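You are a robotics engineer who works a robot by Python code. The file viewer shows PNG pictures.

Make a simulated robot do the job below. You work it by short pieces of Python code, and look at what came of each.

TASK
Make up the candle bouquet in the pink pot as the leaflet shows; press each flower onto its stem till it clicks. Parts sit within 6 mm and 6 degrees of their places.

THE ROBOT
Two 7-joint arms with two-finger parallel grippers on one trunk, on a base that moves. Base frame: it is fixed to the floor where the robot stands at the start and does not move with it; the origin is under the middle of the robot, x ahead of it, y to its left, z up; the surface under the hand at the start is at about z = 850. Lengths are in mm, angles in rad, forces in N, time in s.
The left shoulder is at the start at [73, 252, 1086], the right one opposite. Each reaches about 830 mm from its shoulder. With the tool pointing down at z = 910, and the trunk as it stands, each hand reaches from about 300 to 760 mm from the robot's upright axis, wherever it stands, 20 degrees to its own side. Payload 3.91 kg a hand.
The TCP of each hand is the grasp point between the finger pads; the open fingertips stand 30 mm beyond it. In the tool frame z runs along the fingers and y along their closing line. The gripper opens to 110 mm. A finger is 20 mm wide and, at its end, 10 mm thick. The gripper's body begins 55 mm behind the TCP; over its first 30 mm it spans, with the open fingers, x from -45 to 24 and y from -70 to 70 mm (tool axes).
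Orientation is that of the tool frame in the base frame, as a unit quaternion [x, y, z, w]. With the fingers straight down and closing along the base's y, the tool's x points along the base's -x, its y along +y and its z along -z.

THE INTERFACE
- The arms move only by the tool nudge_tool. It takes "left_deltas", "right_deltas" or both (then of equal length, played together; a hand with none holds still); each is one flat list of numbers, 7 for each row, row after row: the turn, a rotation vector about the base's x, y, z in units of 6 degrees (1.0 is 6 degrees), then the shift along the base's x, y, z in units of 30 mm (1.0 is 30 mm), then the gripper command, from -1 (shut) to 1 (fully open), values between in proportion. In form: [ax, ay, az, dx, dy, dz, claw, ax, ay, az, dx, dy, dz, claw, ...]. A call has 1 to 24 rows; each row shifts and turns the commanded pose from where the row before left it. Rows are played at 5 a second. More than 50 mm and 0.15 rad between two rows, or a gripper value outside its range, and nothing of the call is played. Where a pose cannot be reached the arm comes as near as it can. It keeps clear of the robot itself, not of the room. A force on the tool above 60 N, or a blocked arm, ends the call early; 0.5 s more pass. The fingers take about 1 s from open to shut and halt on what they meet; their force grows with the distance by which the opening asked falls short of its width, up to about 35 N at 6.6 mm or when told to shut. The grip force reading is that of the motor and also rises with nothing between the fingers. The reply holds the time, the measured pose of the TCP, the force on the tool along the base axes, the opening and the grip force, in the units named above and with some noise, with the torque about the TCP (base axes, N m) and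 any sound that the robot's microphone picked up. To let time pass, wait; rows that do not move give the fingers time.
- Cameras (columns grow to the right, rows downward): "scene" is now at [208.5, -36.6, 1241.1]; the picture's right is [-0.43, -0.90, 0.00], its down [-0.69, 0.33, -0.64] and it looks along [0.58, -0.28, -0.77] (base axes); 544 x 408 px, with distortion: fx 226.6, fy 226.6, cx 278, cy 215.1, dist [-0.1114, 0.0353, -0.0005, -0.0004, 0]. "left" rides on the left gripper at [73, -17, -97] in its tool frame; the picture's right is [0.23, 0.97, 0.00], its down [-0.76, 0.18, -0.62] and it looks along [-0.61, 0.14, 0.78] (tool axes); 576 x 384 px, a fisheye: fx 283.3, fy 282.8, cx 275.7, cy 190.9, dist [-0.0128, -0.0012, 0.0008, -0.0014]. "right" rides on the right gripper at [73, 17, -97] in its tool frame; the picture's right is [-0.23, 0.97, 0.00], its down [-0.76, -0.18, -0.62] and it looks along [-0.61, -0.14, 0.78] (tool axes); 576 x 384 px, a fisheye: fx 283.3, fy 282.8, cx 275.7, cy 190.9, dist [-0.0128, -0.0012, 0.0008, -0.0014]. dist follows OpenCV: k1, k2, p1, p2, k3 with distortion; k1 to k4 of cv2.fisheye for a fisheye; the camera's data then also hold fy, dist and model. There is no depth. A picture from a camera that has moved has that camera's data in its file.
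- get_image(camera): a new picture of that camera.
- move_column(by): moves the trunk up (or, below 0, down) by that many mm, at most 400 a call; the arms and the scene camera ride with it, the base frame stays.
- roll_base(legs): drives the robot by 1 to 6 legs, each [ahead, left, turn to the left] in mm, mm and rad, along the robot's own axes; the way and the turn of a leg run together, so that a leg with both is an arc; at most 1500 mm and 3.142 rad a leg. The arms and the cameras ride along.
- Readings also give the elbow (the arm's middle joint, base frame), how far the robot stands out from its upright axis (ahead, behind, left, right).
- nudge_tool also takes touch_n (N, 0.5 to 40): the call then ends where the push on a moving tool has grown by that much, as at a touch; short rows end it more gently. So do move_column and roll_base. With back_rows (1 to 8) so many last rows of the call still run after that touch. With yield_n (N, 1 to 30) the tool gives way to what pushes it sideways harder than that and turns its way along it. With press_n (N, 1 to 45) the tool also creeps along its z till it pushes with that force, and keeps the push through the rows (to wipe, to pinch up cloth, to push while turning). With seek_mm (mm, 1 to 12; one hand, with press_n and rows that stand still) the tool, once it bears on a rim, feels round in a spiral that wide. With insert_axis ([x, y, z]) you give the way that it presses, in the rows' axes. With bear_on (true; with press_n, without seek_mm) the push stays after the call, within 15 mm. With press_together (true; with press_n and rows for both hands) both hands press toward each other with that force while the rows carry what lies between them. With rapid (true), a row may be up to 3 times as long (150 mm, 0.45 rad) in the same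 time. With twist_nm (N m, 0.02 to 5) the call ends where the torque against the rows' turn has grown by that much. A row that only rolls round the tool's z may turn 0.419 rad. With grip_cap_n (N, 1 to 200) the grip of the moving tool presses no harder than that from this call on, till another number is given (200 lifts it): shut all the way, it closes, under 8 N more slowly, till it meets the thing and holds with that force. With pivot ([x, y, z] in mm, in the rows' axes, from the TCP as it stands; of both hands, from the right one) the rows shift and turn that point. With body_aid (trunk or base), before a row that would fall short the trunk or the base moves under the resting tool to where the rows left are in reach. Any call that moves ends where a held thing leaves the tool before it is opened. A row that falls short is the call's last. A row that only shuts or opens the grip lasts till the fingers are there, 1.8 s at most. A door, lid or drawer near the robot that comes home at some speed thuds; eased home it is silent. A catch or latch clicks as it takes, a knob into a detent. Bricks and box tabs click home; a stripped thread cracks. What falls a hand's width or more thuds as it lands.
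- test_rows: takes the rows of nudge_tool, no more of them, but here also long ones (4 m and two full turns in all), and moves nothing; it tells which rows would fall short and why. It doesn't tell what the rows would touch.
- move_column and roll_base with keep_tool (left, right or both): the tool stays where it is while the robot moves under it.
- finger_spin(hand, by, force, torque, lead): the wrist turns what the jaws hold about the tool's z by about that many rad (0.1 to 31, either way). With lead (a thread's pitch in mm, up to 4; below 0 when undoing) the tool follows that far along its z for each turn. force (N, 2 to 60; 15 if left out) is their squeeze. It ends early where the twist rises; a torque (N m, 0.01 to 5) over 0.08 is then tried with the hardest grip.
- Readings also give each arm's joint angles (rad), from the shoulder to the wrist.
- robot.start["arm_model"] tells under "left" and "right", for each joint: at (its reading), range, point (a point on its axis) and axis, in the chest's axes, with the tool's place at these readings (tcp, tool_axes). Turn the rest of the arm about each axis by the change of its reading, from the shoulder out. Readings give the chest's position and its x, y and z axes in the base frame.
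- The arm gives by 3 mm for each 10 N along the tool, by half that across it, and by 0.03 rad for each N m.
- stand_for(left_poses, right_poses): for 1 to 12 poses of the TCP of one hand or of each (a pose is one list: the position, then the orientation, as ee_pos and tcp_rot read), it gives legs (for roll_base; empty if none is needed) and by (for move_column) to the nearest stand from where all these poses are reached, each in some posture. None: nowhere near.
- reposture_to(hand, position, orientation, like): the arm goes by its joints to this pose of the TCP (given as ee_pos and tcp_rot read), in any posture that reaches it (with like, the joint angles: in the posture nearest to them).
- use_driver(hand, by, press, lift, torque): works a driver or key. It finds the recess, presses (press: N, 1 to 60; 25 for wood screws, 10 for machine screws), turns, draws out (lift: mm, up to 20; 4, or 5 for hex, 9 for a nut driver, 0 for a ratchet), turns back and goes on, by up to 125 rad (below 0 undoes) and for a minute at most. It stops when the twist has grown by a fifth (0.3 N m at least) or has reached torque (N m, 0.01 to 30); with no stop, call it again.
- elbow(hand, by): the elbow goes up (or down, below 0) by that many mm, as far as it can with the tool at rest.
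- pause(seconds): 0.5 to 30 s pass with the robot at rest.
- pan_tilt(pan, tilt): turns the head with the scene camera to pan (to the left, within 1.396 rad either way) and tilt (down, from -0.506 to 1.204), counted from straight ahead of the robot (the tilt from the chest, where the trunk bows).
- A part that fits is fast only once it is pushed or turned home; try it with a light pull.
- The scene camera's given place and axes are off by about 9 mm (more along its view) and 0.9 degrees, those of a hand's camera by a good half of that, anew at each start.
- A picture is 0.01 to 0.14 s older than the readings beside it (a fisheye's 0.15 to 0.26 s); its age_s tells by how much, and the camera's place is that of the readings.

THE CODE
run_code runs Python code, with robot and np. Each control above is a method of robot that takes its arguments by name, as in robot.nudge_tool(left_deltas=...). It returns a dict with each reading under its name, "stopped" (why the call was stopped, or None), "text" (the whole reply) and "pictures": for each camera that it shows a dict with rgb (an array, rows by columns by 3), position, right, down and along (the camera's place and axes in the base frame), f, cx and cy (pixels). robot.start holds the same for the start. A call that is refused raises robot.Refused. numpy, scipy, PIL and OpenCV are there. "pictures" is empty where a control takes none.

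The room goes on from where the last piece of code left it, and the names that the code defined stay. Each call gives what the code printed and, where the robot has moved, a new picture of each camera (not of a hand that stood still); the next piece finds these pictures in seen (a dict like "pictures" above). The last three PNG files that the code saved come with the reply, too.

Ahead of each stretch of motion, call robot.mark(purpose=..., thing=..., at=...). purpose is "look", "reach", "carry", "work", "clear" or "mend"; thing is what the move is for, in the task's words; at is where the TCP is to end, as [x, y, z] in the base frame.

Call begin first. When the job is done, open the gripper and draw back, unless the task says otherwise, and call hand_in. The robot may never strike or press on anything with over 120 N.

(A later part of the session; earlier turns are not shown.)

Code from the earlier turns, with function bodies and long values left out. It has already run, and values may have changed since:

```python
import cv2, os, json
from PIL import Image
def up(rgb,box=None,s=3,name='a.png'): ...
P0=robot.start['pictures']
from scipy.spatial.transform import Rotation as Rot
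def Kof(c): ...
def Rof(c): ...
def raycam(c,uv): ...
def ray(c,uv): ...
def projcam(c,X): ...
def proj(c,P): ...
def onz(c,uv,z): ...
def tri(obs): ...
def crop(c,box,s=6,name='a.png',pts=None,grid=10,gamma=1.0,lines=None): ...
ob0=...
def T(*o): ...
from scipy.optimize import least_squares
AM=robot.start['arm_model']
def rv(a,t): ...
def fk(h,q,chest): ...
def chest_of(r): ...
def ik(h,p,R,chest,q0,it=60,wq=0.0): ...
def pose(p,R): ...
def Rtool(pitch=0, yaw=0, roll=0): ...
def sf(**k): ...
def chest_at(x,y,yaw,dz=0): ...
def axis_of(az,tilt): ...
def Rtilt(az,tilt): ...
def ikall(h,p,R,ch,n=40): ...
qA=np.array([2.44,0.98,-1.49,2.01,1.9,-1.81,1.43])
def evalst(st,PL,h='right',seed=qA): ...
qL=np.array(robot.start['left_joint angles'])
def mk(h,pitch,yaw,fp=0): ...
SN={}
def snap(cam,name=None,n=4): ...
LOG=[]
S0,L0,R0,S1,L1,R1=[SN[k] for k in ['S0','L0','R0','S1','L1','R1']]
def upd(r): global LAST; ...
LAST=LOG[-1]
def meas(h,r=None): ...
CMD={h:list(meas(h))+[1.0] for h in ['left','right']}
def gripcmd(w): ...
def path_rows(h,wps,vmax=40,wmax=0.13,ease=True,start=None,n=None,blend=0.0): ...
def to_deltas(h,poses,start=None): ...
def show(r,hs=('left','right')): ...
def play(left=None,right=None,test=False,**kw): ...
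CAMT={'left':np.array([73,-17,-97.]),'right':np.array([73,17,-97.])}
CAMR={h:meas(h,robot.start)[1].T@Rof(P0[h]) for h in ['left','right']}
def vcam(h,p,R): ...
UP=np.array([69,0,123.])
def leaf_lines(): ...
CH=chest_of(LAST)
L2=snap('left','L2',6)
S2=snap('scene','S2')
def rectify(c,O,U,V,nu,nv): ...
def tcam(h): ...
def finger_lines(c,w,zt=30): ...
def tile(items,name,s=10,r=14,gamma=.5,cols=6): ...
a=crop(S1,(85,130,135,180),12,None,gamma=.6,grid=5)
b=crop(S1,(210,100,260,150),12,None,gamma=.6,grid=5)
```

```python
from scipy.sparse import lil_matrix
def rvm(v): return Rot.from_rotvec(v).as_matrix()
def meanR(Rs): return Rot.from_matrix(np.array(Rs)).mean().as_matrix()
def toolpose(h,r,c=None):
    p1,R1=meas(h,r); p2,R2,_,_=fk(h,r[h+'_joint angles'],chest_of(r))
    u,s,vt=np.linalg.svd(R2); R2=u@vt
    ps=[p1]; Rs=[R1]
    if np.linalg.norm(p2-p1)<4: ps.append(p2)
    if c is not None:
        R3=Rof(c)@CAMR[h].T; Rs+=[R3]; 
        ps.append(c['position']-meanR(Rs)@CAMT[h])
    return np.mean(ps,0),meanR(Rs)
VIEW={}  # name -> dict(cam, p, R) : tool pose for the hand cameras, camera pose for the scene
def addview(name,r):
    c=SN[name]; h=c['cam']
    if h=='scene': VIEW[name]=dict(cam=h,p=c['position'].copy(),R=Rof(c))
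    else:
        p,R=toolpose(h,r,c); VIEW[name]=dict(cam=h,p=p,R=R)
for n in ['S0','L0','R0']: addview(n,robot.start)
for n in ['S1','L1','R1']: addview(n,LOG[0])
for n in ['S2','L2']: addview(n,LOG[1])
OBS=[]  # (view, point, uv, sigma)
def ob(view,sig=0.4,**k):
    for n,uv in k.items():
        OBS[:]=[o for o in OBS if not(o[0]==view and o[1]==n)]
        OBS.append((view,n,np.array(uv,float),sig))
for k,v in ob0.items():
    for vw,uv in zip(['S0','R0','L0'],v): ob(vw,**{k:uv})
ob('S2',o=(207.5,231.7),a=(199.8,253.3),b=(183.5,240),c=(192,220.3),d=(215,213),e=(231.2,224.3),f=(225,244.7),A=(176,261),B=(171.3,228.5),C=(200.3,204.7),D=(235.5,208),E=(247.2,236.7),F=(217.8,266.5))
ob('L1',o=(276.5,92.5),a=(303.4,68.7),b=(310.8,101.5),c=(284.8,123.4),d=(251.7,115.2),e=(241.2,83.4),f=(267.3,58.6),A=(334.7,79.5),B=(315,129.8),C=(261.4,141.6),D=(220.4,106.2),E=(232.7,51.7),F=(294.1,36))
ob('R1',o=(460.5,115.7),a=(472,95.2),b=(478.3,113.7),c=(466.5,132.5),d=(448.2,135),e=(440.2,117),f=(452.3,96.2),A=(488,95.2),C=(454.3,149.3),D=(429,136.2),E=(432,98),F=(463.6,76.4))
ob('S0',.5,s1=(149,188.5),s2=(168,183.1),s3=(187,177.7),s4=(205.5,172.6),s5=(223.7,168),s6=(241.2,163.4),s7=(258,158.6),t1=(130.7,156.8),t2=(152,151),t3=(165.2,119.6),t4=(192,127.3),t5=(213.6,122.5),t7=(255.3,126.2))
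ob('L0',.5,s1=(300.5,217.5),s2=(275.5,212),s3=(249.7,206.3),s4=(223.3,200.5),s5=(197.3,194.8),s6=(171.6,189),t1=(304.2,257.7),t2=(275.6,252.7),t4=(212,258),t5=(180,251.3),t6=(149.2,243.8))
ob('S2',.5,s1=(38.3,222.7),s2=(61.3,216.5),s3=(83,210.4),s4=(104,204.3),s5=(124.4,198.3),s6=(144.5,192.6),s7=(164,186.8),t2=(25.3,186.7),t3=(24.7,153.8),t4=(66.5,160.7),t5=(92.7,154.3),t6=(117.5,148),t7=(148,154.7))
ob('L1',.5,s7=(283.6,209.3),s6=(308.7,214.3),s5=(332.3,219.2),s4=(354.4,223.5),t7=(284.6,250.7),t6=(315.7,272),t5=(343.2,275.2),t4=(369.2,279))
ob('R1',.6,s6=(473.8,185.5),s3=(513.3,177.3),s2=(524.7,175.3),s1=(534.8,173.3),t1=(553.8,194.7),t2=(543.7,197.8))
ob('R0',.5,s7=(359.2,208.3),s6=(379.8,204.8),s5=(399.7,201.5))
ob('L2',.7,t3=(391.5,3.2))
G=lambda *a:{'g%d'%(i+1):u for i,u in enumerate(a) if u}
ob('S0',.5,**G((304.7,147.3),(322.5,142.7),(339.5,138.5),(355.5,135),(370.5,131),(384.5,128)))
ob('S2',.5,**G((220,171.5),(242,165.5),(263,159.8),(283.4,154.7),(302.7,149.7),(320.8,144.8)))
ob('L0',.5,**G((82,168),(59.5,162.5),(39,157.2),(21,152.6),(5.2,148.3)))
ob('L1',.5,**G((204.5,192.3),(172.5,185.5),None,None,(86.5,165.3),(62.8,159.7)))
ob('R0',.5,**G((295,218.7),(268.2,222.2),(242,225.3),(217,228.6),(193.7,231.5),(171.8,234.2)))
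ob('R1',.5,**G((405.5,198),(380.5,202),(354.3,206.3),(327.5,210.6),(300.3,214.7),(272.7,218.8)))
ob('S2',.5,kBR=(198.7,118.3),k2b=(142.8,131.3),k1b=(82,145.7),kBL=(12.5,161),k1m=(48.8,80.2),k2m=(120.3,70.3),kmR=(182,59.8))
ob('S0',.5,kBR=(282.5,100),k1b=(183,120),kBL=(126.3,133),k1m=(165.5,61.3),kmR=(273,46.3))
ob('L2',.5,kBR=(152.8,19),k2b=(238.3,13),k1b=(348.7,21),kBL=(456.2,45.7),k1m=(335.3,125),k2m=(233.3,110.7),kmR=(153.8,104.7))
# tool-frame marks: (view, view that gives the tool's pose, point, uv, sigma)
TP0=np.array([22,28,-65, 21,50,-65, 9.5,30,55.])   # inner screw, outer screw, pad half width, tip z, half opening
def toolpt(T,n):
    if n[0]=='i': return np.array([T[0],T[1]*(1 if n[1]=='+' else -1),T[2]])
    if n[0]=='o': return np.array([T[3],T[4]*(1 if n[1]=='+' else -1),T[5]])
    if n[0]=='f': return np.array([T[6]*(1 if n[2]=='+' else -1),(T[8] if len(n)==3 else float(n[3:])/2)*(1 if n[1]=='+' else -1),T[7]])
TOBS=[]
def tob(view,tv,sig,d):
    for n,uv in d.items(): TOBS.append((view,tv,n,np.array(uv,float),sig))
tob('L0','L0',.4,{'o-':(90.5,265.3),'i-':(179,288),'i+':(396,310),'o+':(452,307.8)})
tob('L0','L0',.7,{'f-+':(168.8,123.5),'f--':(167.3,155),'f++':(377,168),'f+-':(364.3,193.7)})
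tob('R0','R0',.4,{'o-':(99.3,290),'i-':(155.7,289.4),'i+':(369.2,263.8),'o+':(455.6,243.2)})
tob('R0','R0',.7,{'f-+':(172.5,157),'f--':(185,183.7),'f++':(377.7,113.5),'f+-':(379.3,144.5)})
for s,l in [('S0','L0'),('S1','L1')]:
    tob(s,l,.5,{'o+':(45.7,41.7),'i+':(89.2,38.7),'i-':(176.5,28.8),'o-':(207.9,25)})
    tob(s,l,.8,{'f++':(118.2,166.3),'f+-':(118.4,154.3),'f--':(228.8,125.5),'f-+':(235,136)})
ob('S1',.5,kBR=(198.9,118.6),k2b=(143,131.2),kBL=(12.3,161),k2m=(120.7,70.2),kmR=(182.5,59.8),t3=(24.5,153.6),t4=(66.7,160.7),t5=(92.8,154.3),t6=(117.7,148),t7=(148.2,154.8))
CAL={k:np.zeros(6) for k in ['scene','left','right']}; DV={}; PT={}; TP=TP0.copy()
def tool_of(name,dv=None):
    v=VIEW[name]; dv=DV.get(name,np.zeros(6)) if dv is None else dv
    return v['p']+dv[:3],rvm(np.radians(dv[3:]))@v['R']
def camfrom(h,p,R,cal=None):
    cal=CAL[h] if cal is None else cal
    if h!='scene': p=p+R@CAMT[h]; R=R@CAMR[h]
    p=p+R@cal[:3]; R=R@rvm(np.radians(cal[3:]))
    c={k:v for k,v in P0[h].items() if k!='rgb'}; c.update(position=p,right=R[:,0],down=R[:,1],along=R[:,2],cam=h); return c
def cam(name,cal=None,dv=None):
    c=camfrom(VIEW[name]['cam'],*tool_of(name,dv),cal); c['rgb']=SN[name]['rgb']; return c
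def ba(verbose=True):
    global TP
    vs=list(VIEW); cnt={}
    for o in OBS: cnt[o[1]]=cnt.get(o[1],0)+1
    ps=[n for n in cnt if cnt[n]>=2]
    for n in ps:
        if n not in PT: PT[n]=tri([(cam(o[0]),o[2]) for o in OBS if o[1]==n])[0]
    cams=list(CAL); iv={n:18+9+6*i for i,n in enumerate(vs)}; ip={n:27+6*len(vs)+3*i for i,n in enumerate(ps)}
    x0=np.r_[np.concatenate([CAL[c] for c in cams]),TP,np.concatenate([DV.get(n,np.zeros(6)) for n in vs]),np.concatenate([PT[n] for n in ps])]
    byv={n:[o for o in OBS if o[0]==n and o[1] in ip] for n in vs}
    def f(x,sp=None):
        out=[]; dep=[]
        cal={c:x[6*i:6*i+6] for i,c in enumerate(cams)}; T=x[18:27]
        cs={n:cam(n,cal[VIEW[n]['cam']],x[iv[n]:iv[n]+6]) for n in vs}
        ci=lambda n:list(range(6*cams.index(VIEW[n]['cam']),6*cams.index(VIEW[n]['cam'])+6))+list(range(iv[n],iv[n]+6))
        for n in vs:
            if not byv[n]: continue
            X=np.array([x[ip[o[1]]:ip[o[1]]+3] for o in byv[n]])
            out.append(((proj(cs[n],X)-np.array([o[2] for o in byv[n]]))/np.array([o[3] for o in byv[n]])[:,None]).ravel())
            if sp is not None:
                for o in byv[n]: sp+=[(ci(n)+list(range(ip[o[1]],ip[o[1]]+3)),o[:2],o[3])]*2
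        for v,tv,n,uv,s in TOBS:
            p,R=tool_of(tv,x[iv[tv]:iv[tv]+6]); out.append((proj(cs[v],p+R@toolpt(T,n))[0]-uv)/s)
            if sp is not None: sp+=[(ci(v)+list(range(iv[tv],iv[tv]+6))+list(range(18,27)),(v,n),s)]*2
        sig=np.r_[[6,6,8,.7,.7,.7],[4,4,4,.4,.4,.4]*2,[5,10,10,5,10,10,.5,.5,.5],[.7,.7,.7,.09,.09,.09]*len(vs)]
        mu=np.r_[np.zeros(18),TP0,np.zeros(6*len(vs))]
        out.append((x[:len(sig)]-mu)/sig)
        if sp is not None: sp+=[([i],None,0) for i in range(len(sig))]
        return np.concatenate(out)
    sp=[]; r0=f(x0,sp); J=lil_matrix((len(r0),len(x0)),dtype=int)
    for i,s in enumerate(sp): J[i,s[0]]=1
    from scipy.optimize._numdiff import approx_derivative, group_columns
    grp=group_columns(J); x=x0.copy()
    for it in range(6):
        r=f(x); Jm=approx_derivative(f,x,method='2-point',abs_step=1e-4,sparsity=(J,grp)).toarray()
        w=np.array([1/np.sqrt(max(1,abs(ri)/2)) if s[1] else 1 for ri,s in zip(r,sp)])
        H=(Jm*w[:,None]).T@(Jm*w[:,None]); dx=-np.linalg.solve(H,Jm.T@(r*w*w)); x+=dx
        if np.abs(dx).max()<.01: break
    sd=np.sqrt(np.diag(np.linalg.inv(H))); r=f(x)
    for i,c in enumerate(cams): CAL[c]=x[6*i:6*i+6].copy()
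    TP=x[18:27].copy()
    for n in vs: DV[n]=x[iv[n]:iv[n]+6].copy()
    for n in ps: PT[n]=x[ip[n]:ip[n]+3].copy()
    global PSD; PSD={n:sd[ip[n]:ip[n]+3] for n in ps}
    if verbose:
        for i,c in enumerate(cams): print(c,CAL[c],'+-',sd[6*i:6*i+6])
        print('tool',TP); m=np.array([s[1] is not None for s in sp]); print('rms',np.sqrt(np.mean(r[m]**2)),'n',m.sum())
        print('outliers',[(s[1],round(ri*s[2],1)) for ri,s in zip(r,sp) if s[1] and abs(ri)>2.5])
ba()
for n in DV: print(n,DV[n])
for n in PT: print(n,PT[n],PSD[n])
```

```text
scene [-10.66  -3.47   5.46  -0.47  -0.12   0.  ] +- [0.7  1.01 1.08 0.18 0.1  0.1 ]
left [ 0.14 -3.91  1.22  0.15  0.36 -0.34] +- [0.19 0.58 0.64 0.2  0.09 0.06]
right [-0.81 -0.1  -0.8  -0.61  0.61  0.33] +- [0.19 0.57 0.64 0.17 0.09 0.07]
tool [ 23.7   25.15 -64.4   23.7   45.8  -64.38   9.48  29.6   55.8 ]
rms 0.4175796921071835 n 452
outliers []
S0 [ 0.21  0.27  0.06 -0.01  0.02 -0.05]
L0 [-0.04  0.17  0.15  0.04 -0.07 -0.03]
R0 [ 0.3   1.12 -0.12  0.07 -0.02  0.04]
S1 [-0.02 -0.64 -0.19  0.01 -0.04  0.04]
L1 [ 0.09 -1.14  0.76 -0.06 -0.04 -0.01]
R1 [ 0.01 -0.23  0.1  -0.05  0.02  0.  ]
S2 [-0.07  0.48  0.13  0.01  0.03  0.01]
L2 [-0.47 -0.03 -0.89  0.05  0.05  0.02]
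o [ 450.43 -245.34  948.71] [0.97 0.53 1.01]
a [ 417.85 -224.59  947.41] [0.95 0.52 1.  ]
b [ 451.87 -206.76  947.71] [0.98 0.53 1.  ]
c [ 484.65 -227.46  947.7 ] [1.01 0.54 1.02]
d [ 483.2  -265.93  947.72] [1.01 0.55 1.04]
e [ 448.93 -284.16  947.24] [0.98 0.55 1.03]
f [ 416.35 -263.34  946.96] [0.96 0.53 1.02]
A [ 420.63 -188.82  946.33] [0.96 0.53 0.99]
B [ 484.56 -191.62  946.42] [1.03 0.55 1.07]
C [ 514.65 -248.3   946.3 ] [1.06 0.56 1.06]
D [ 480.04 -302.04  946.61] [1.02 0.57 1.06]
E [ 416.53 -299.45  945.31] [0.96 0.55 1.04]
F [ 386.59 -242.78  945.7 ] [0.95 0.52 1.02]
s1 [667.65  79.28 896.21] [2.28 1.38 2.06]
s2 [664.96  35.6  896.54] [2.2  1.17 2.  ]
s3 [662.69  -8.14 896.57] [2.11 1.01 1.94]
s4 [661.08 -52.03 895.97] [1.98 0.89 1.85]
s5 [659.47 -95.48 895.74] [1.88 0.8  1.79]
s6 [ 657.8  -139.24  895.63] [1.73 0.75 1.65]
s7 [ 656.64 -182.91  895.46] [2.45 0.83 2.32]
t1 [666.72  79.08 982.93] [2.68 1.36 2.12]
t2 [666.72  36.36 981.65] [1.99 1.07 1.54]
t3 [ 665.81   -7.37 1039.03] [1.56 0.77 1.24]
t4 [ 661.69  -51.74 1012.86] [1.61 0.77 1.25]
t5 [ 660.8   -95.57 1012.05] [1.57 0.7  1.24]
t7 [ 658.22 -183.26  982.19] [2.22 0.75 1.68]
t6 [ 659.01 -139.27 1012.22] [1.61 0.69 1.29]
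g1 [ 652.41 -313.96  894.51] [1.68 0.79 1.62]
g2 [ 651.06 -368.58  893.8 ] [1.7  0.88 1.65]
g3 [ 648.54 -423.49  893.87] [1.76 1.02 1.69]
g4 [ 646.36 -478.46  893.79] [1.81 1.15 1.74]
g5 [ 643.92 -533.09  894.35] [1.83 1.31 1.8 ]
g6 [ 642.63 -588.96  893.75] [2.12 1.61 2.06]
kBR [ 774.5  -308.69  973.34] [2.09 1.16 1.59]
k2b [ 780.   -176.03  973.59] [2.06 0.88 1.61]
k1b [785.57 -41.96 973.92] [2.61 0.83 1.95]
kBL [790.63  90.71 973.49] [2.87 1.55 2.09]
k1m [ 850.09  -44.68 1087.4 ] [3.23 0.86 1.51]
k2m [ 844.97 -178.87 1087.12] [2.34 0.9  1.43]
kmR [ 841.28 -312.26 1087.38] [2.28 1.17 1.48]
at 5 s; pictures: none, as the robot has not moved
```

```python
AZ0={'c':30,'b':90,'a':150,'f':-150,'e':-90,'d':-30,'C':0,'B':60,'A':120,'F':180,'E':-120,'D':-60}
def fitpot():
    def model(x,k):
        if k=='o': return x[:3]
        r,dz=(x[4],x[5]) if k.islower() else (x[6],x[7])
        return x[:3]+r*axis_of(AZ0[k]+x[3],90)+[0,0,dz]
    ks=['o']+list(AZ0)
    s=least_squares(lambda x:np.concatenate([model(x,k)-PT[k] for k in ks]),[450,-245,948,-2.5,38.7,-1,64,-2])
    print(s.x,np.abs(s.fun).max()); return s.x,{k:model(s.x,k) for k in ks}
POT,MOUTH=fitpot()
def cyl_lines(c,p,ax,r,l0,l1,rings=()):
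    v=np.cross(ax,p-c['position']); v/=np.linalg.norm(v); w=np.cross(ax,v)
    L=[proj(c,[p+s*r*v+ax*l for l in np.linspace(l0,l1,5)]) for s in (-1,1)]
    for l,rr in rings: L.append(proj(c,[p+ax*l+rr*(np.cos(t)*v+np.sin(t)*w) for t in np.linspace(0,2*np.pi,25)]))
    return L
def edge_fit(views):
    # brightness step across the tube's flanks as a function of tilt
    from scipy.ndimage import map_coordinates
    for ks,tl in [('abcdef',np.arange(10,20.1,1)),('ABCDEF',np.arange(16,28.1,1))]:
        sc=[]
        for t in tl:
            tot=0
            for vn in views:
                c=cam(vn); ch=(c['rgb'][...,0]-c['rgb'][...,2]*1.0-0.3*c['rgb'][...,1]) if ks[0]=='a' else c['rgb'][...,2]
                for k in ks:
                    ax=axis_of(AZ0[k]+POT[3],t); p=MOUTH[k]; v=np.cross(ax,p-c['position']); 
                    if np.linalg.norm(v)/np.linalg.norm(p-c['position'])<.35: continue
                    v/=np.linalg.norm(v)
                    for s in (-1,1):
                        ls=np.linspace(-36,-16,8)
                        a=proj(c,[p+s*5.8*v+ax*l for l in ls]); b=proj(c,[p+s*8.4*v+ax*l for l in ls])
                        tot+=(map_coordinates(ch,a.T[::-1],order=1)-map_coordinates(ch,b.T[::-1],order=1)).sum()
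            sc.append(tot)
        print(dict(zip(tl.tolist(),np.round(sc).tolist())))
edge_fit(['S0','S2','L0','L1','R0','R1'])
TILT={k:(15 if k.islower() else 22) for k in AZ0}
def tax(k): return np.array([0,0,1.]) if k=='o' else axis_of(AZ0[k]+POT[3],TILT[k])
for vn,box,nm in [('L0',(40,0,180,130),'a.png'),('L1',(195,15,360,165),'b.png')]:
    c=cam(vn); L=[]
    for k in MOUTH: L+=cyl_lines(c,MOUTH[k],tax(k),7.1,-42,0,[(0,7.1),(0,4.5)])
    crop(c,box,8,nm,lines=L,gamma=.7)
```

```text
[ 450.48 -245.43  948.71   -2.32   38.65   -1.25   63.92   -2.6 ] 0.797207317776838
{10.0: 6000.0, 11.0: 6344.0, 12.0: 6624.0, 13.0: 6833.0, 14.0: 6941.0, 15.0: 6963.0, 16.0: 6875.0, 17.0: 6692.0, 18.0: 5983.0, 19.0: 5693.0, 20.0: 5365.0}
{16.0: 2593.0, 17.0: 3027.0, 18.0: 3698.0, 19.0: 4218.0, 20.0: 4682.0, 21.0: 4967.0, 22.0: 5046.0, 23.0: 4908.0, 24.0: 4653.0, 25.0: 4354.0, 26.0: 4269.0, 27.0: 3890.0, 28.0: 3560.0}
at 5 s; pictures: a.png, b.png
```

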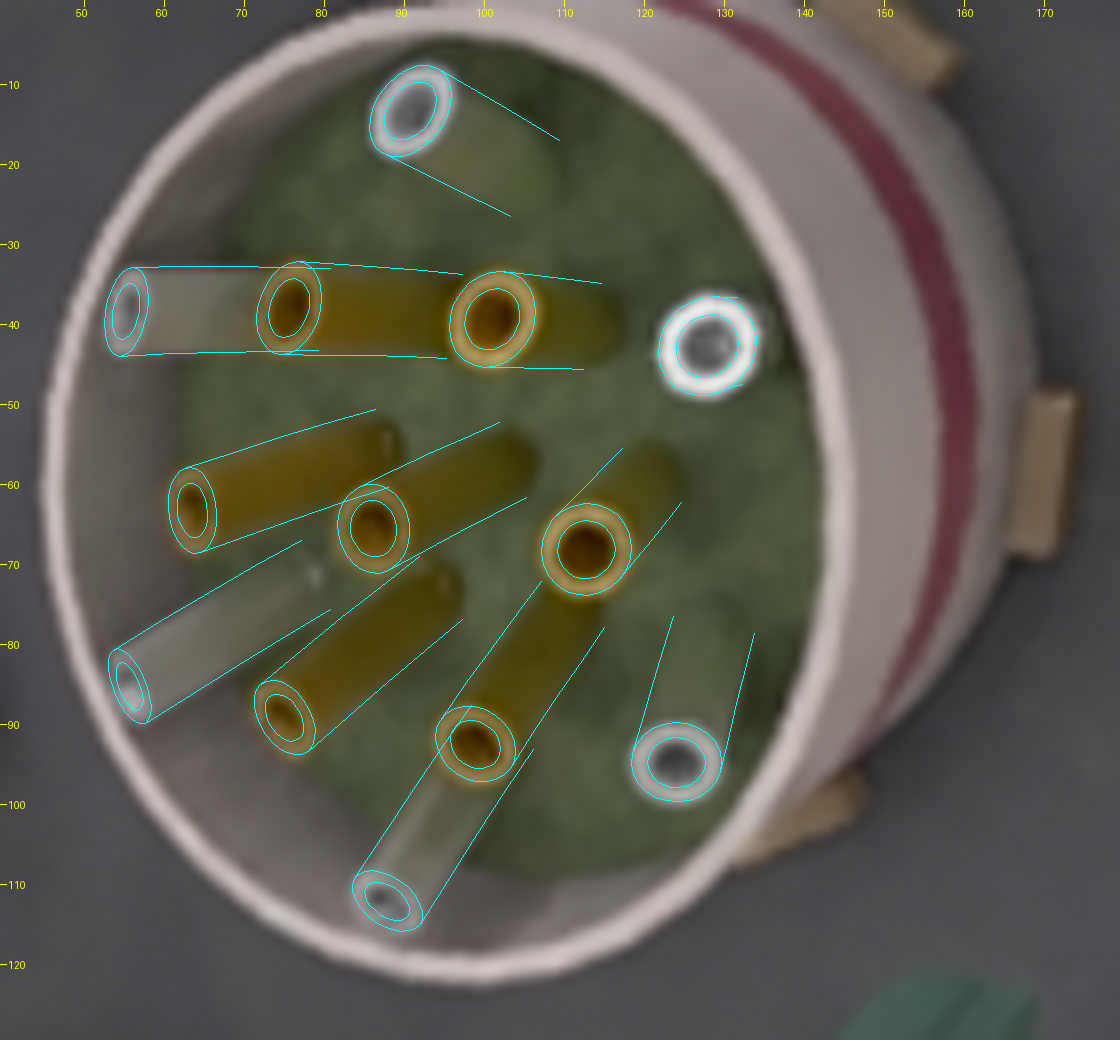

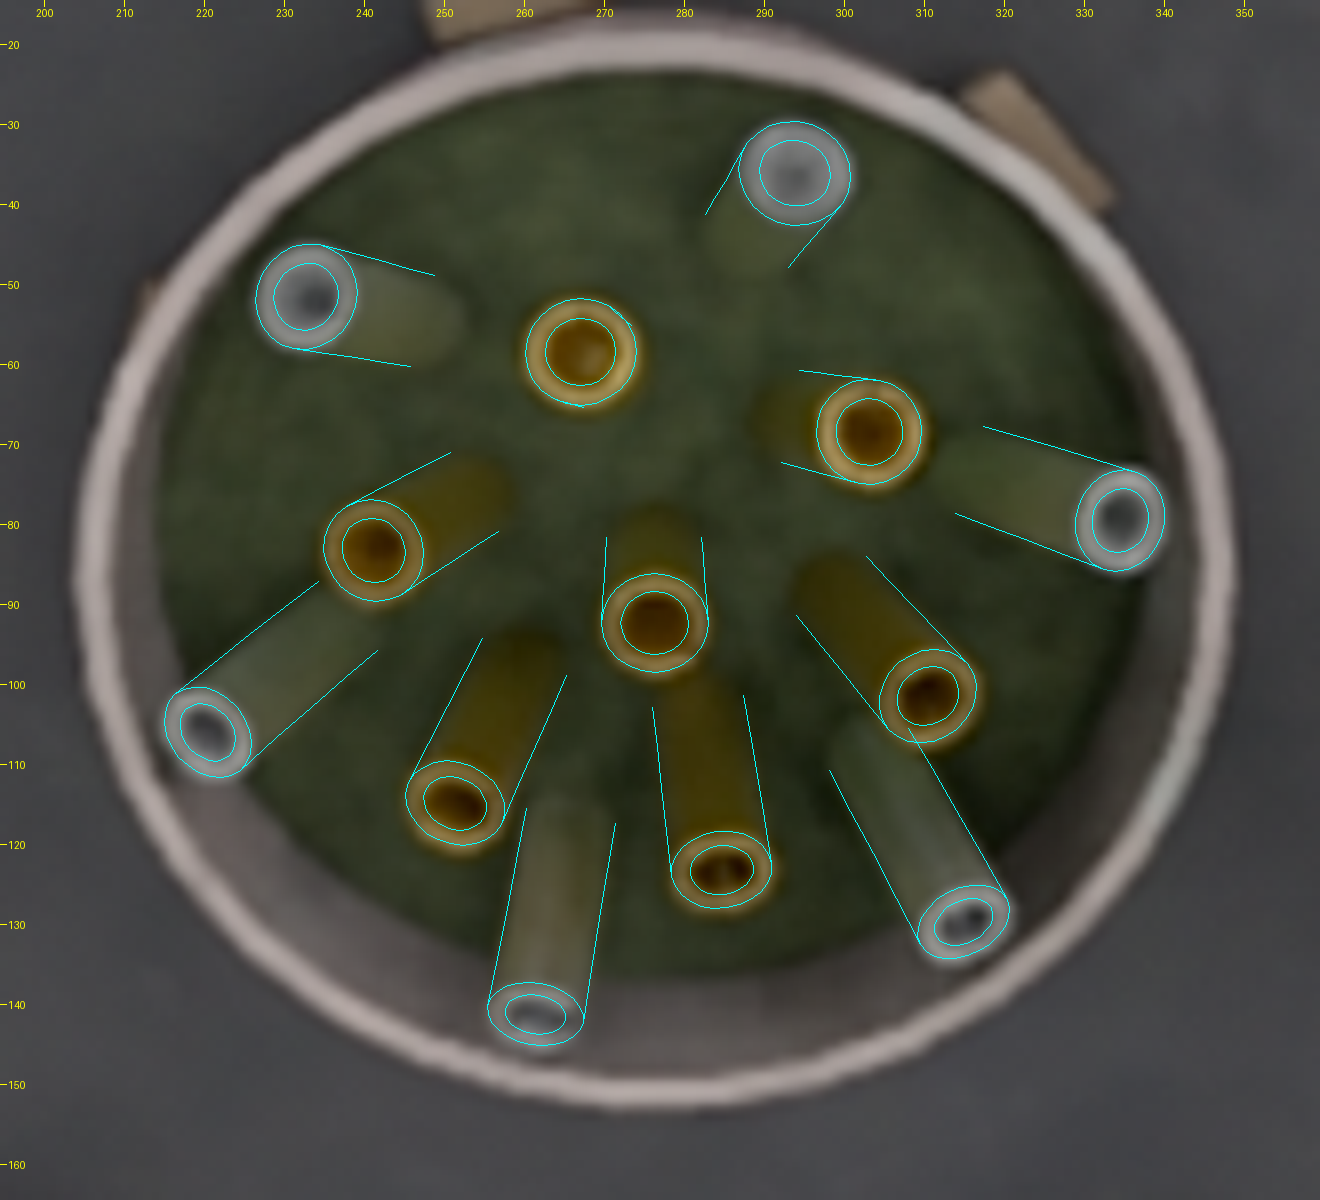

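```python
for k in 'abcdef': TILT[k]=14.7
def TV(**k):
    X,e=tri([(cam(n),np.array(u,float)) for n,u in k.items()]); return X,e
def blob(c,uv,kind,r=26):
    a=np.asarray(c['rgb'],np.float32); u0,v0=int(uv[0]),int(uv[1]); x0,y0=max(u0-r,0),max(v0-r,0)
    s=cv2.resize(a[y0:v0+r,x0:u0+r],None,fx=4,fy=4,interpolation=cv2.INTER_CUBIC)
    R_,G_,B_=s[...,0],s[...,1],s[...,2]
    f={'blue':B_-(R_+G_)/2,'pink':R_-G_,'yel':(R_+G_)/2-B_}[kind]
    f=cv2.GaussianBlur(f,(0,0),1.5); cx,cy=(u0-x0)*4,(v0-y0)*4
    hi=np.percentile(f[cy-20:cy+20,cx-20:cx+20],50); lo=np.percentile(f,25)
    m=(f>(hi*.45+lo*.55)).astype(np.uint8); m=cv2.morphologyEx(m,cv2.MORPH_CLOSE,np.ones((7,7)))
    cs,_=cv2.findContours(m,cv2.RETR_EXTERNAL,cv2.CHAIN_APPROX_NONE)
    cn=max(cs,key=lambda k:cv2.pointPolygonTest(k,(float(cx),float(cy)),True))
    mm=cv2.moments(cn); cen=np.array([mm['m10']/mm['m00'],mm['m01']/mm['m00']])
    return (cen+.5)/4-.5+[x0,y0],(cn[:,0]+.5)/4-.5+[x0,y0]
FOBS={'blue1':dict(S0=(179,203),S2=(65,241),L0=(278,176)),'blue2':dict(S0=(235.7,186),S2=(130,221),L0=(196.5,157.7),L1=(342.5,186.5),R1=(490,157)),
'yel':dict(S0=(208.3,229),S2=(84,274),L0=(266,115),L1=(411,153),R0=(440,128),R1=(524,117)),'pink1':dict(S0=(189.5,297),L0=(337,45),L1=(471,101),R0=(471,65)),
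'pink2':dict(S0=(374,166.5),S2=(292,194.5),R0=(215.5,174.5),L0=(25,90),L1=(134,100),R1=(343,150)),'blue3':dict(S0=(420,169.5),S2=(347.5,197),L1=(76,58),R1=(276,131)),'pink3':dict(S0=(401,146.5),S2=(334,167),L1=(64,114),R1=(270,182))}
FL={}
for n,d in FOBS.items():
    bl={v:blob(cam(v),u,n.rstrip('123')) for v,u in d.items()}
    X,e=TV(**{v:b[0] for v,b in bl.items()}); FL[n]=X
    w=[]
    for v,b in bl.items():
        c=cam(v); d0=X-c['position']; side=np.cross(d0,[0,0,1]); side/=np.linalg.norm(side)
        rr=ray(c,b[1]); t=(d0@d0)/(rr@d0); s=(rr*t[:,None])@side; w.append(s.max()-s.min())
    print(n,X,e,'width',np.array(w))
print('rack foot',*TV(S2=(178,199.5),L1=(274.5,186.5),S0=(268.5,169.7)),*TV(S2=(214.5,188.7),L1=(223.8,175),S0=(299.3,162.5),L0=(99,151.5)))
# rim
c1,c2=cam('S2'),cam('L1')
for z in [940,945,950,955]:
    a=onz(c1,[(160,246),(217,199.3),(257,236),(202,280)],z); b=onz(c2,[(206,87),(276,20.5),(346.5,87),(275,151)],z)
    print(z,np.hypot(*(a[:,:2]-POT[:2]).T),np.hypot(*(b[:,:2]-POT[:2]).T))
```

```text
blue1 [595.1   29.02 875.55] [2.8  3.61 6.81] width [127.85 101.65  48.72]
blue2 [ 590.81 -101.26  884.13] [1.66 7.7  3.23 2.77 1.63] width [ 54.36 117.78  46.77  45.67  55.58]
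yel [504.88 -16.21 887.88] [0.05 0.7  0.35 0.13 0.12 0.29] width [53.33 53.59 52.84 52.19 53.75 52.52]
pink1 [388.11  46.11 887.63] [0.17 0.49 0.1  0.27] width [45.83 46.21 46.93 46.9 ]
pink2 [ 515.24 -434.69  888.27] [0.42 0.21 0.18 0.19 0.38 0.18] width [45.12 45.89 47.4  46.68 46.13 47.43]
blue3 [ 457.19 -538.88  888.72] [0.27 0.21 0.6  0.13] width [50.11 45.51 48.11 47.15]
pink3 [ 553.62 -572.58  888.24] [0.23 0.12 0.6  0.13] width [45.44 46.43 47.22 47.28]
rack foot [ 637.15 -202.23  865.87] [0.64 0.97 0.82] [ 631.97 -288.91  866.07] [0.26 0.47 0.33 0.39]
940 [78.34 77.96 78.13 77.5 ] [77.95 77.48 77.78 78.41]
945 [76.31 73.28 78.87 79.74] [76.8  77.81 76.62 75.49]
950 [74.47 68.66 79.74 82.  ] [75.68 78.13 75.49 72.56]
955 [72.86 64.09 80.75 84.3 ] [74.6  78.46 74.4  69.64]
at 5 s; pictures: none, as the robot has not moved
```

```python
FL['blue1']=TV(S0=(179,203),S2=(65,241),L0=(278,176))[0]; FL['blue2']=TV(S0=(235.7,186),S2=(130,221),L0=(196.5,157.7),L1=(342.5,186.5),R1=(490,157))[0]; print(FL['blue1'],FL['blue2'])
def seg(a,b,r,step=3):
    a,b=np.array(a,float),np.array(b,float); n=int(np.linalg.norm(b-a)/step)+2
    return np.c_[np.linspace(a,b,n),np.full(n,r)]
def ring(c,ax,R,r,n=24):
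    ax=np.array(ax,float); v=np.cross(ax,[1,.1,0]); v/=np.linalg.norm(v); w=np.cross(ax,v)
    t=np.linspace(0,2*np.pi,n,endpoint=False)[:,None]; return np.c_[c+R*(np.cos(t)*v+np.sin(t)*w),np.full(n,r)]
def flowerpts(c,ax,R=23): return np.r_[ring(c,ax,R-9,9,12),seg(c+np.array(ax)*8,c-np.array(ax)*16,7)]
W={}
for i in range(1,8): W['rack%d'%i]=seg(PT['s%d'%i],PT['t%d'%i],3)
for i in range(1,7):
    g=PT['g%d'%i]; W['sprig%d'%i]=np.r_[seg(g,g+[0,0,50],2),seg(g+[0,0,55],g+[0,0,90],20)]
for n in FL: W[n]=flowerpts(FL[n],[0,0,1],26 if n=='yel' else 23)
W['pot']=np.concatenate([ring(np.r_[POT[:2],z],[0,0,1],78,2,100) for z in (938,920,900,880)])
for k in MOUTH: W['tube'+k]=seg(MOUTH[k]-tax(k)*7,MOUTH[k]-tax(k)*40,7)
W['racks']=np.r_[seg(PT['s1']+[0,10,-15],PT['s7']+[0,-10,-15],17),seg(PT['g1']+[0,10,-15],PT['g6']+[0,-10,-15],17)]
W['leaflet']=np.concatenate([seg(PT['kBR']+[-15,-30,-8]+UP*v,PT['kBL']+[-15,30,-8]+UP*v,5,10) for v in np.linspace(0,2.3,14)])
def gboxes(h,w):
    s=-1 if h=='left' else 1
    B={'tip+':([-10,w/2,0],[10,w/2+10,30]),'tip-':([-10,-w/2-10,0],[10,-w/2,30]),'fin+':([-10,w/2,-55],[10,w/2+18,0]),'fin-':([-10,-w/2-18,-55],[10,-w/2,0]),
       'body':([-45,-70,-85],[24,70,-55]),'upper':([-50,-70,-150],[45,70,-85]),'wrist':([-45,-45,-240],[45,45,-150]),'cam':([40,s*17-25,-135],[98,s*17+25,-80])}
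    return {k:(np.array(a,float),np.array(b,float)) for k,(a,b) in B.items()}
def clear(h,p,R,w,skip=(),held=None,world=None):
    world=W if world is None else world; out=[]
    for n,X in world.items():
        if n in skip: continue
        Y=(X[:,:3]-p)@R
        if np.linalg.norm(Y,axis=1).min()>330: continue
        for bn,(a,b) in gboxes(h,w).items():
            d=np.linalg.norm(np.maximum(0,np.maximum(a-Y,Y-b)),axis=1)-X[:,3]; out.append((d.min(),n,bn))
        if held is not None:
            d=np.linalg.norm(Y[:,None]-held[None,:,:3],axis=2)-X[:,3:4]-held[None,:,3]; out.append((d.min(),n,'held'))
    for bn,(a,b) in gboxes(h,w).items():
        cs=np.array([[x,y,z] for x in (a[0],b[0]) for y in (a[1],b[1]) for z in (a[2],b[2])])@R.T+p; out.append((cs[:,2].min()-866,'mat',bn))
    out.sort(); return out
def pathclear(h,poses,skip=(),held=None,start=None,world=None,w=None,top=3):
    prev=start or CMD[h]; best={}
    for i,(p,R,g) in enumerate(poses):
        for u in (.25,.5,.75,1):
            pp=prev[0]+u*(p-prev[0]); RR=rvm(u*Rot.from_matrix(R@prev[1].T).as_rotvec())@prev[1]; ww=w if w is not None else (prev[2]+u*(g-prev[2])+1)*55
            for d,n,b in clear(h,pp,RR,ww,skip,held,world)[:6]:
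                if d<best.get((n,b),(1e9,))[0]: best[(n,b)]=(round(float(d),1),n,b,i)
        prev=(p,R,g)
    return sorted(best.values())[:top]
def ikchk(h,p,R,seed=None):
    lo,hi=np.array(AM[h]['range']).T
    q,ep,er=ik(h,np.array(p,float),R,CH,seed if seed is not None else (qL if h=='left' else qA),wq=.1); mg=np.minimum(q-lo,hi-q)
    return 'err %.0f/%.0f margin %.2f j%d q4 %.2f'%(ep,er,mg.min(),mg.argmin()+1,q[3])
CH=(np.array([55.6,-228.6,1095.9]),chest_of(LAST)[1])
def Rminrot(a,b):
    v=np.cross(a,b); s=np.linalg.norm(v); return np.eye(3) if s<1e-9 else rv(v,np.arctan2(s,a@b))
Z=np.array([0,0,1.])
Wt=dict(W)
for si,k,pitch,y0,y1 in [(6,'e',15,-15,-30),(7,'f',15,-15,-40),(1,'d',15,0,-25),(3,'o',15,-5,-30),(5,'a',15,-10,-40),(4,'c',15,-10,-30),(2,'b',15,0,-50)]:
    top=PT['t%d'%si]; L=top[2]-868; pg=top-[0,0,3]; Rg=Rtool(pitch,y0)
    print('stem',si,k,'grasp',ikchk('left',pg,Rg),'|',ikchk('left',pg+[0,0,45],Rg),clear('left',pg,Rg,30,['rack%d'%si],world=Wt)[0]); del Wt['rack%d'%si]
    ax=tax(k); Ri=Rminrot(Z,ax)@Rtool(pitch,y1); pi=MOUTH[k]+ax*(L-3-38)
    print('     ',ikchk('left',pi,Ri),'|',ikchk('left',pi+ax*55,Ri),clear('left',pi,Ri,24,world=Wt)[0])
    Wt['stem'+k]=seg(MOUTH[k],MOUTH[k]+ax*(L-38),3)
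```

```text
[596.52  23.48 890.9 ] [ 593.41 -102.59  889.14]
stem 6 e grasp err 0/0 margin 0.45 j6 q4 1.16 | err 0/0 margin 0.39 j6 q4 1.09 (np.float64(6.670412606247318), 'rack5', 'fin+')
      err 0/0 margin 0.30 j6 q4 1.51 | err 0/0 margin 0.24 j6 q4 1.37 (np.float64(70.90832634255051), 'tubeE', 'tip-')
stem 7 f grasp err 0/0 margin 0.49 j6 q4 1.11 | err 0/0 margin 0.43 j6 q4 1.05 (np.float64(20.694025724287204), 'rack5', 'body')
      err 0/0 margin 0.42 j6 q4 2.02 | err 0/0 margin 0.37 j6 q4 1.96 (np.float64(30.479793390052706), 'steme', 'tip+')
stem 1 d grasp err 0/0 margin 0.46 j6 q4 1.26 | err 0/0 margin 0.39 j6 q4 1.21 (np.float64(6.715534676568176), 'rack2', 'fin-')
      err 0/0 margin 0.33 j6 q4 1.37 | err 0/0 margin 0.25 j6 q4 1.20 (np.float64(19.985015969599225), 'steme', 'body')
stem 3 o grasp err 0/0 margin 0.39 j6 q4 1.21 | err 0/0 margin 0.34 j6 q4 1.13 (np.float64(16.559324020179268), 'rack4', 'tip-')
      err 0/0 margin 0.39 j6 q4 1.78 | err 0/0 margin 0.32 j6 q4 1.67 (np.float64(34.714416557288565), 'steme', 'tip-')
stem 5 a grasp err 0/0 margin 0.44 j6 q4 1.21 | err 0/0 margin 0.38 j6 q4 1.14 (np.float64(7.301443615456762), 'rack4', 'fin+')
      err 0/0 margin 0.26 j4 q4 2.25 | err 0/0 margin 0.30 j4 q4 2.21 (np.float64(27.49650784301386), 'stemf', 'tip-')
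stem 4 c grasp err 0/0 margin 0.43 j6 q4 1.25 | err 0/0 margin 0.38 j6 q4 1.18 (np.float64(57.354861473786286), 'rack2', 'fin+')
      err 0/0 margin 0.41 j6 q4 1.56 | err 0/0 margin 0.33 j6 q4 1.43 (np.float64(27.71281481539102), 'stemo', 'body')
stem 2 b grasp err 0/0 margin 0.46 j6 q4 1.28 | err 0/0 margin 0.40 j6 q4 1.23 (np.float64(48.97673571154843), 'racks', 'tip+')
      err 0/0 margin 0.47 j4 q4 2.04 | err 0/0 margin 0.52 j4 q4 1.99 (np.float64(21.0368357598071), 'stemo', 'tip-')
at 5 s; pictures: none, as the robot has not moved
```

```python
def sync(h,gain=1.0,c=None,rot=0.5):
    p,R=toolpose(h,LAST,c); CMD[h][0]=CMD[h][0]+gain*(p-CMD[h][0])
    CMD[h][1]=rvm(rot*Rot.from_matrix(R@CMD[h][1].T).as_rotvec())@CMD[h][1]
NV=[3]
def look(*cams,n=4):
    k=NV[0]; NV[0]+=1; names=[]
    for h in cams:
        nm=h[0].upper()+str(k); snap(h,nm,n); addview(nm,LAST); names.append(nm)
    print('views',names); return names
CMD['left'][0],CMD['left'][1]=tool_of('L2')
pg=PT['t6']-[0,0,3]; Rg=Rtool(15,-15); g24=gripcmd(24)
ps=path_rows('left',[(pg+[0,0,45],Rg,g24)],vmax=35,wmax=.12); print(len(ps),pathclear('left',ps))
play(left=ps,test=True)
robot.mark(purpose="reach",thing="green stem",at=[float(x) for x in pg])
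r=play(left=ps)
lv,sv=look('left','scene')
c=cam(lv); pts=proj(c,[PT[k] for k in PT if k[0] in 'stg' ])
crop(c,(130,0,430,290),4,'a.png',pts=pts,gamma=.7)
```

```text
7 [(13.0, 'rack6', 'tip+', 6), (13.0, 'rack6', 'tip-', 6), (20.3, 'rack5', 'tip+', 6)]
every row is in reach
t 6.8 stopped: None
left pos [ 657.8 -136.3 1051.6] cmd-err [-1.21  2.97 -2.62] rot err [ 0.02  0.04 -0.07] F [0.6, 1.1, -0.3] M [0.0, 0.02, 0.0] w 23.3 gf 0.1 q [2.309, 0.262, -1.429, 1.093, 1.511, -1.613, 0.572]
  >> left joints allow a turn about the tool's z of: [3.491, -2.443]
views ['L3', 'S3']
at 7 s; pictures: scene, left, a.png
```

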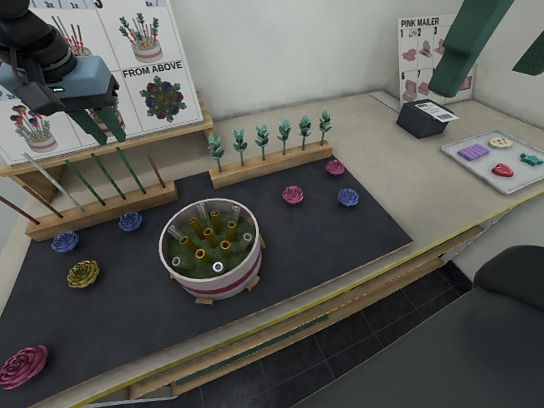

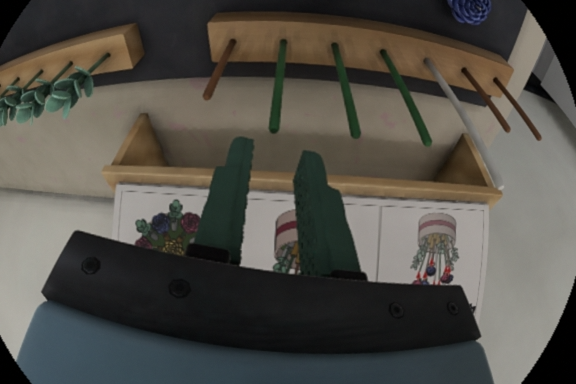

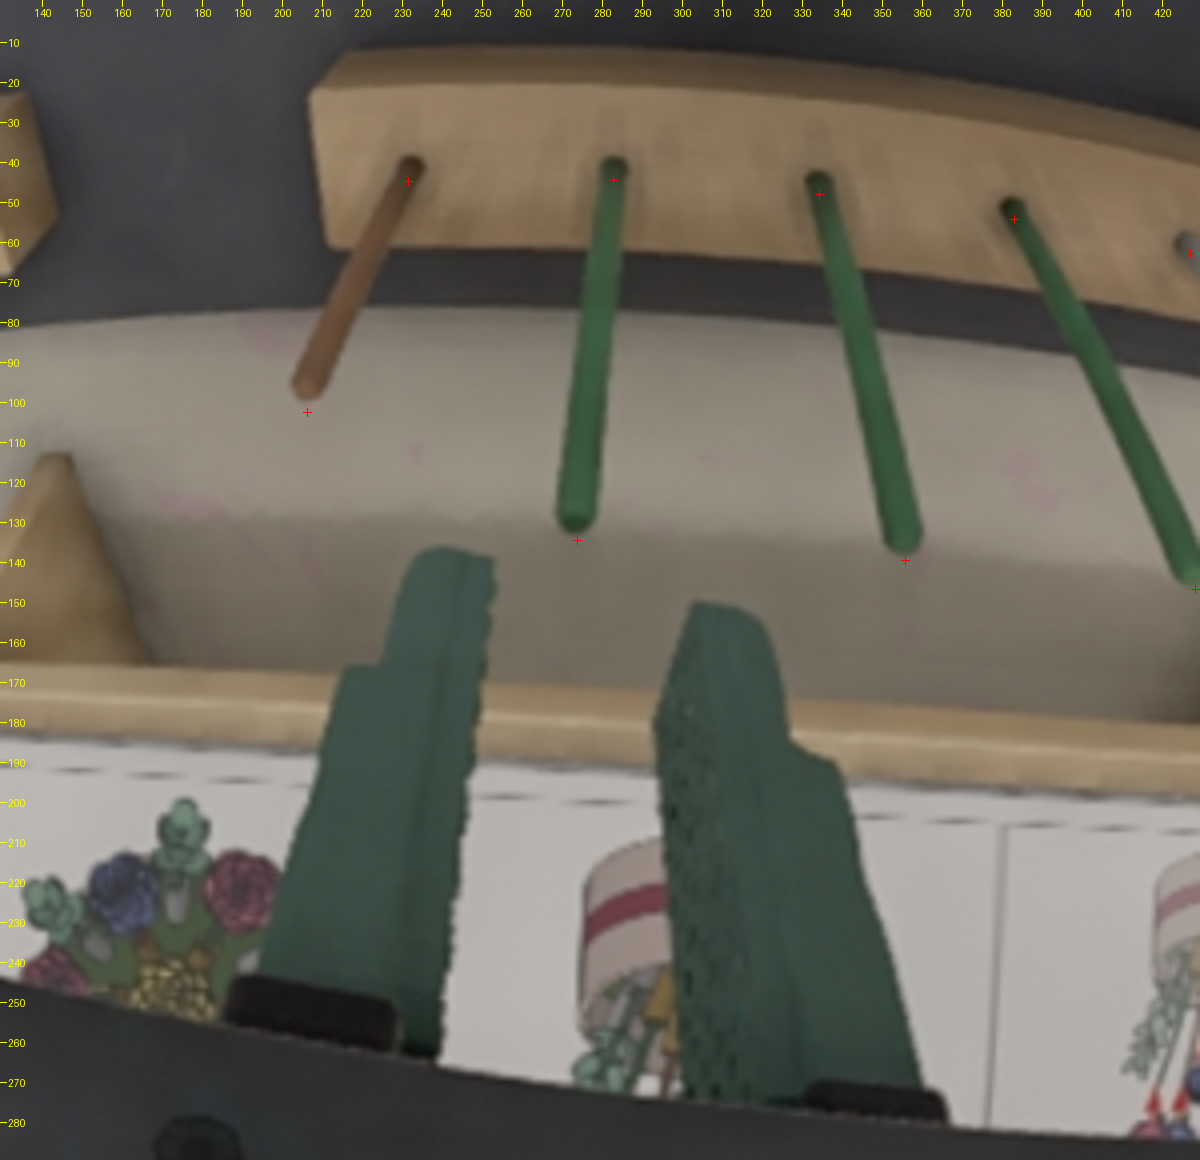

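```python
c=cam('L3')
a=crop(c,(410,40,560,205),7,'a.png',gamma=.8)
crop(c,(0,10,160,135),7,'b.png',gamma=.7)
crop(cam('S3'),(60,85,160,165),10,'c.png',gamma=.7)
print(SN['L3']['position'],vcam('left',*meas('left'))['position'],fk('left',LAST['left_joint angles'],chest_of(LAST))[0],LAST['chest position'])
```

```text
[ 562.3 -129.2 1127.6] [ 561.11 -127.89 1126.48] [ 658.84 -136.36 1053.4 ] [55.6, -227.5, 1096.1]
at 7 s; pictures: a.png, b.png, c.png
```

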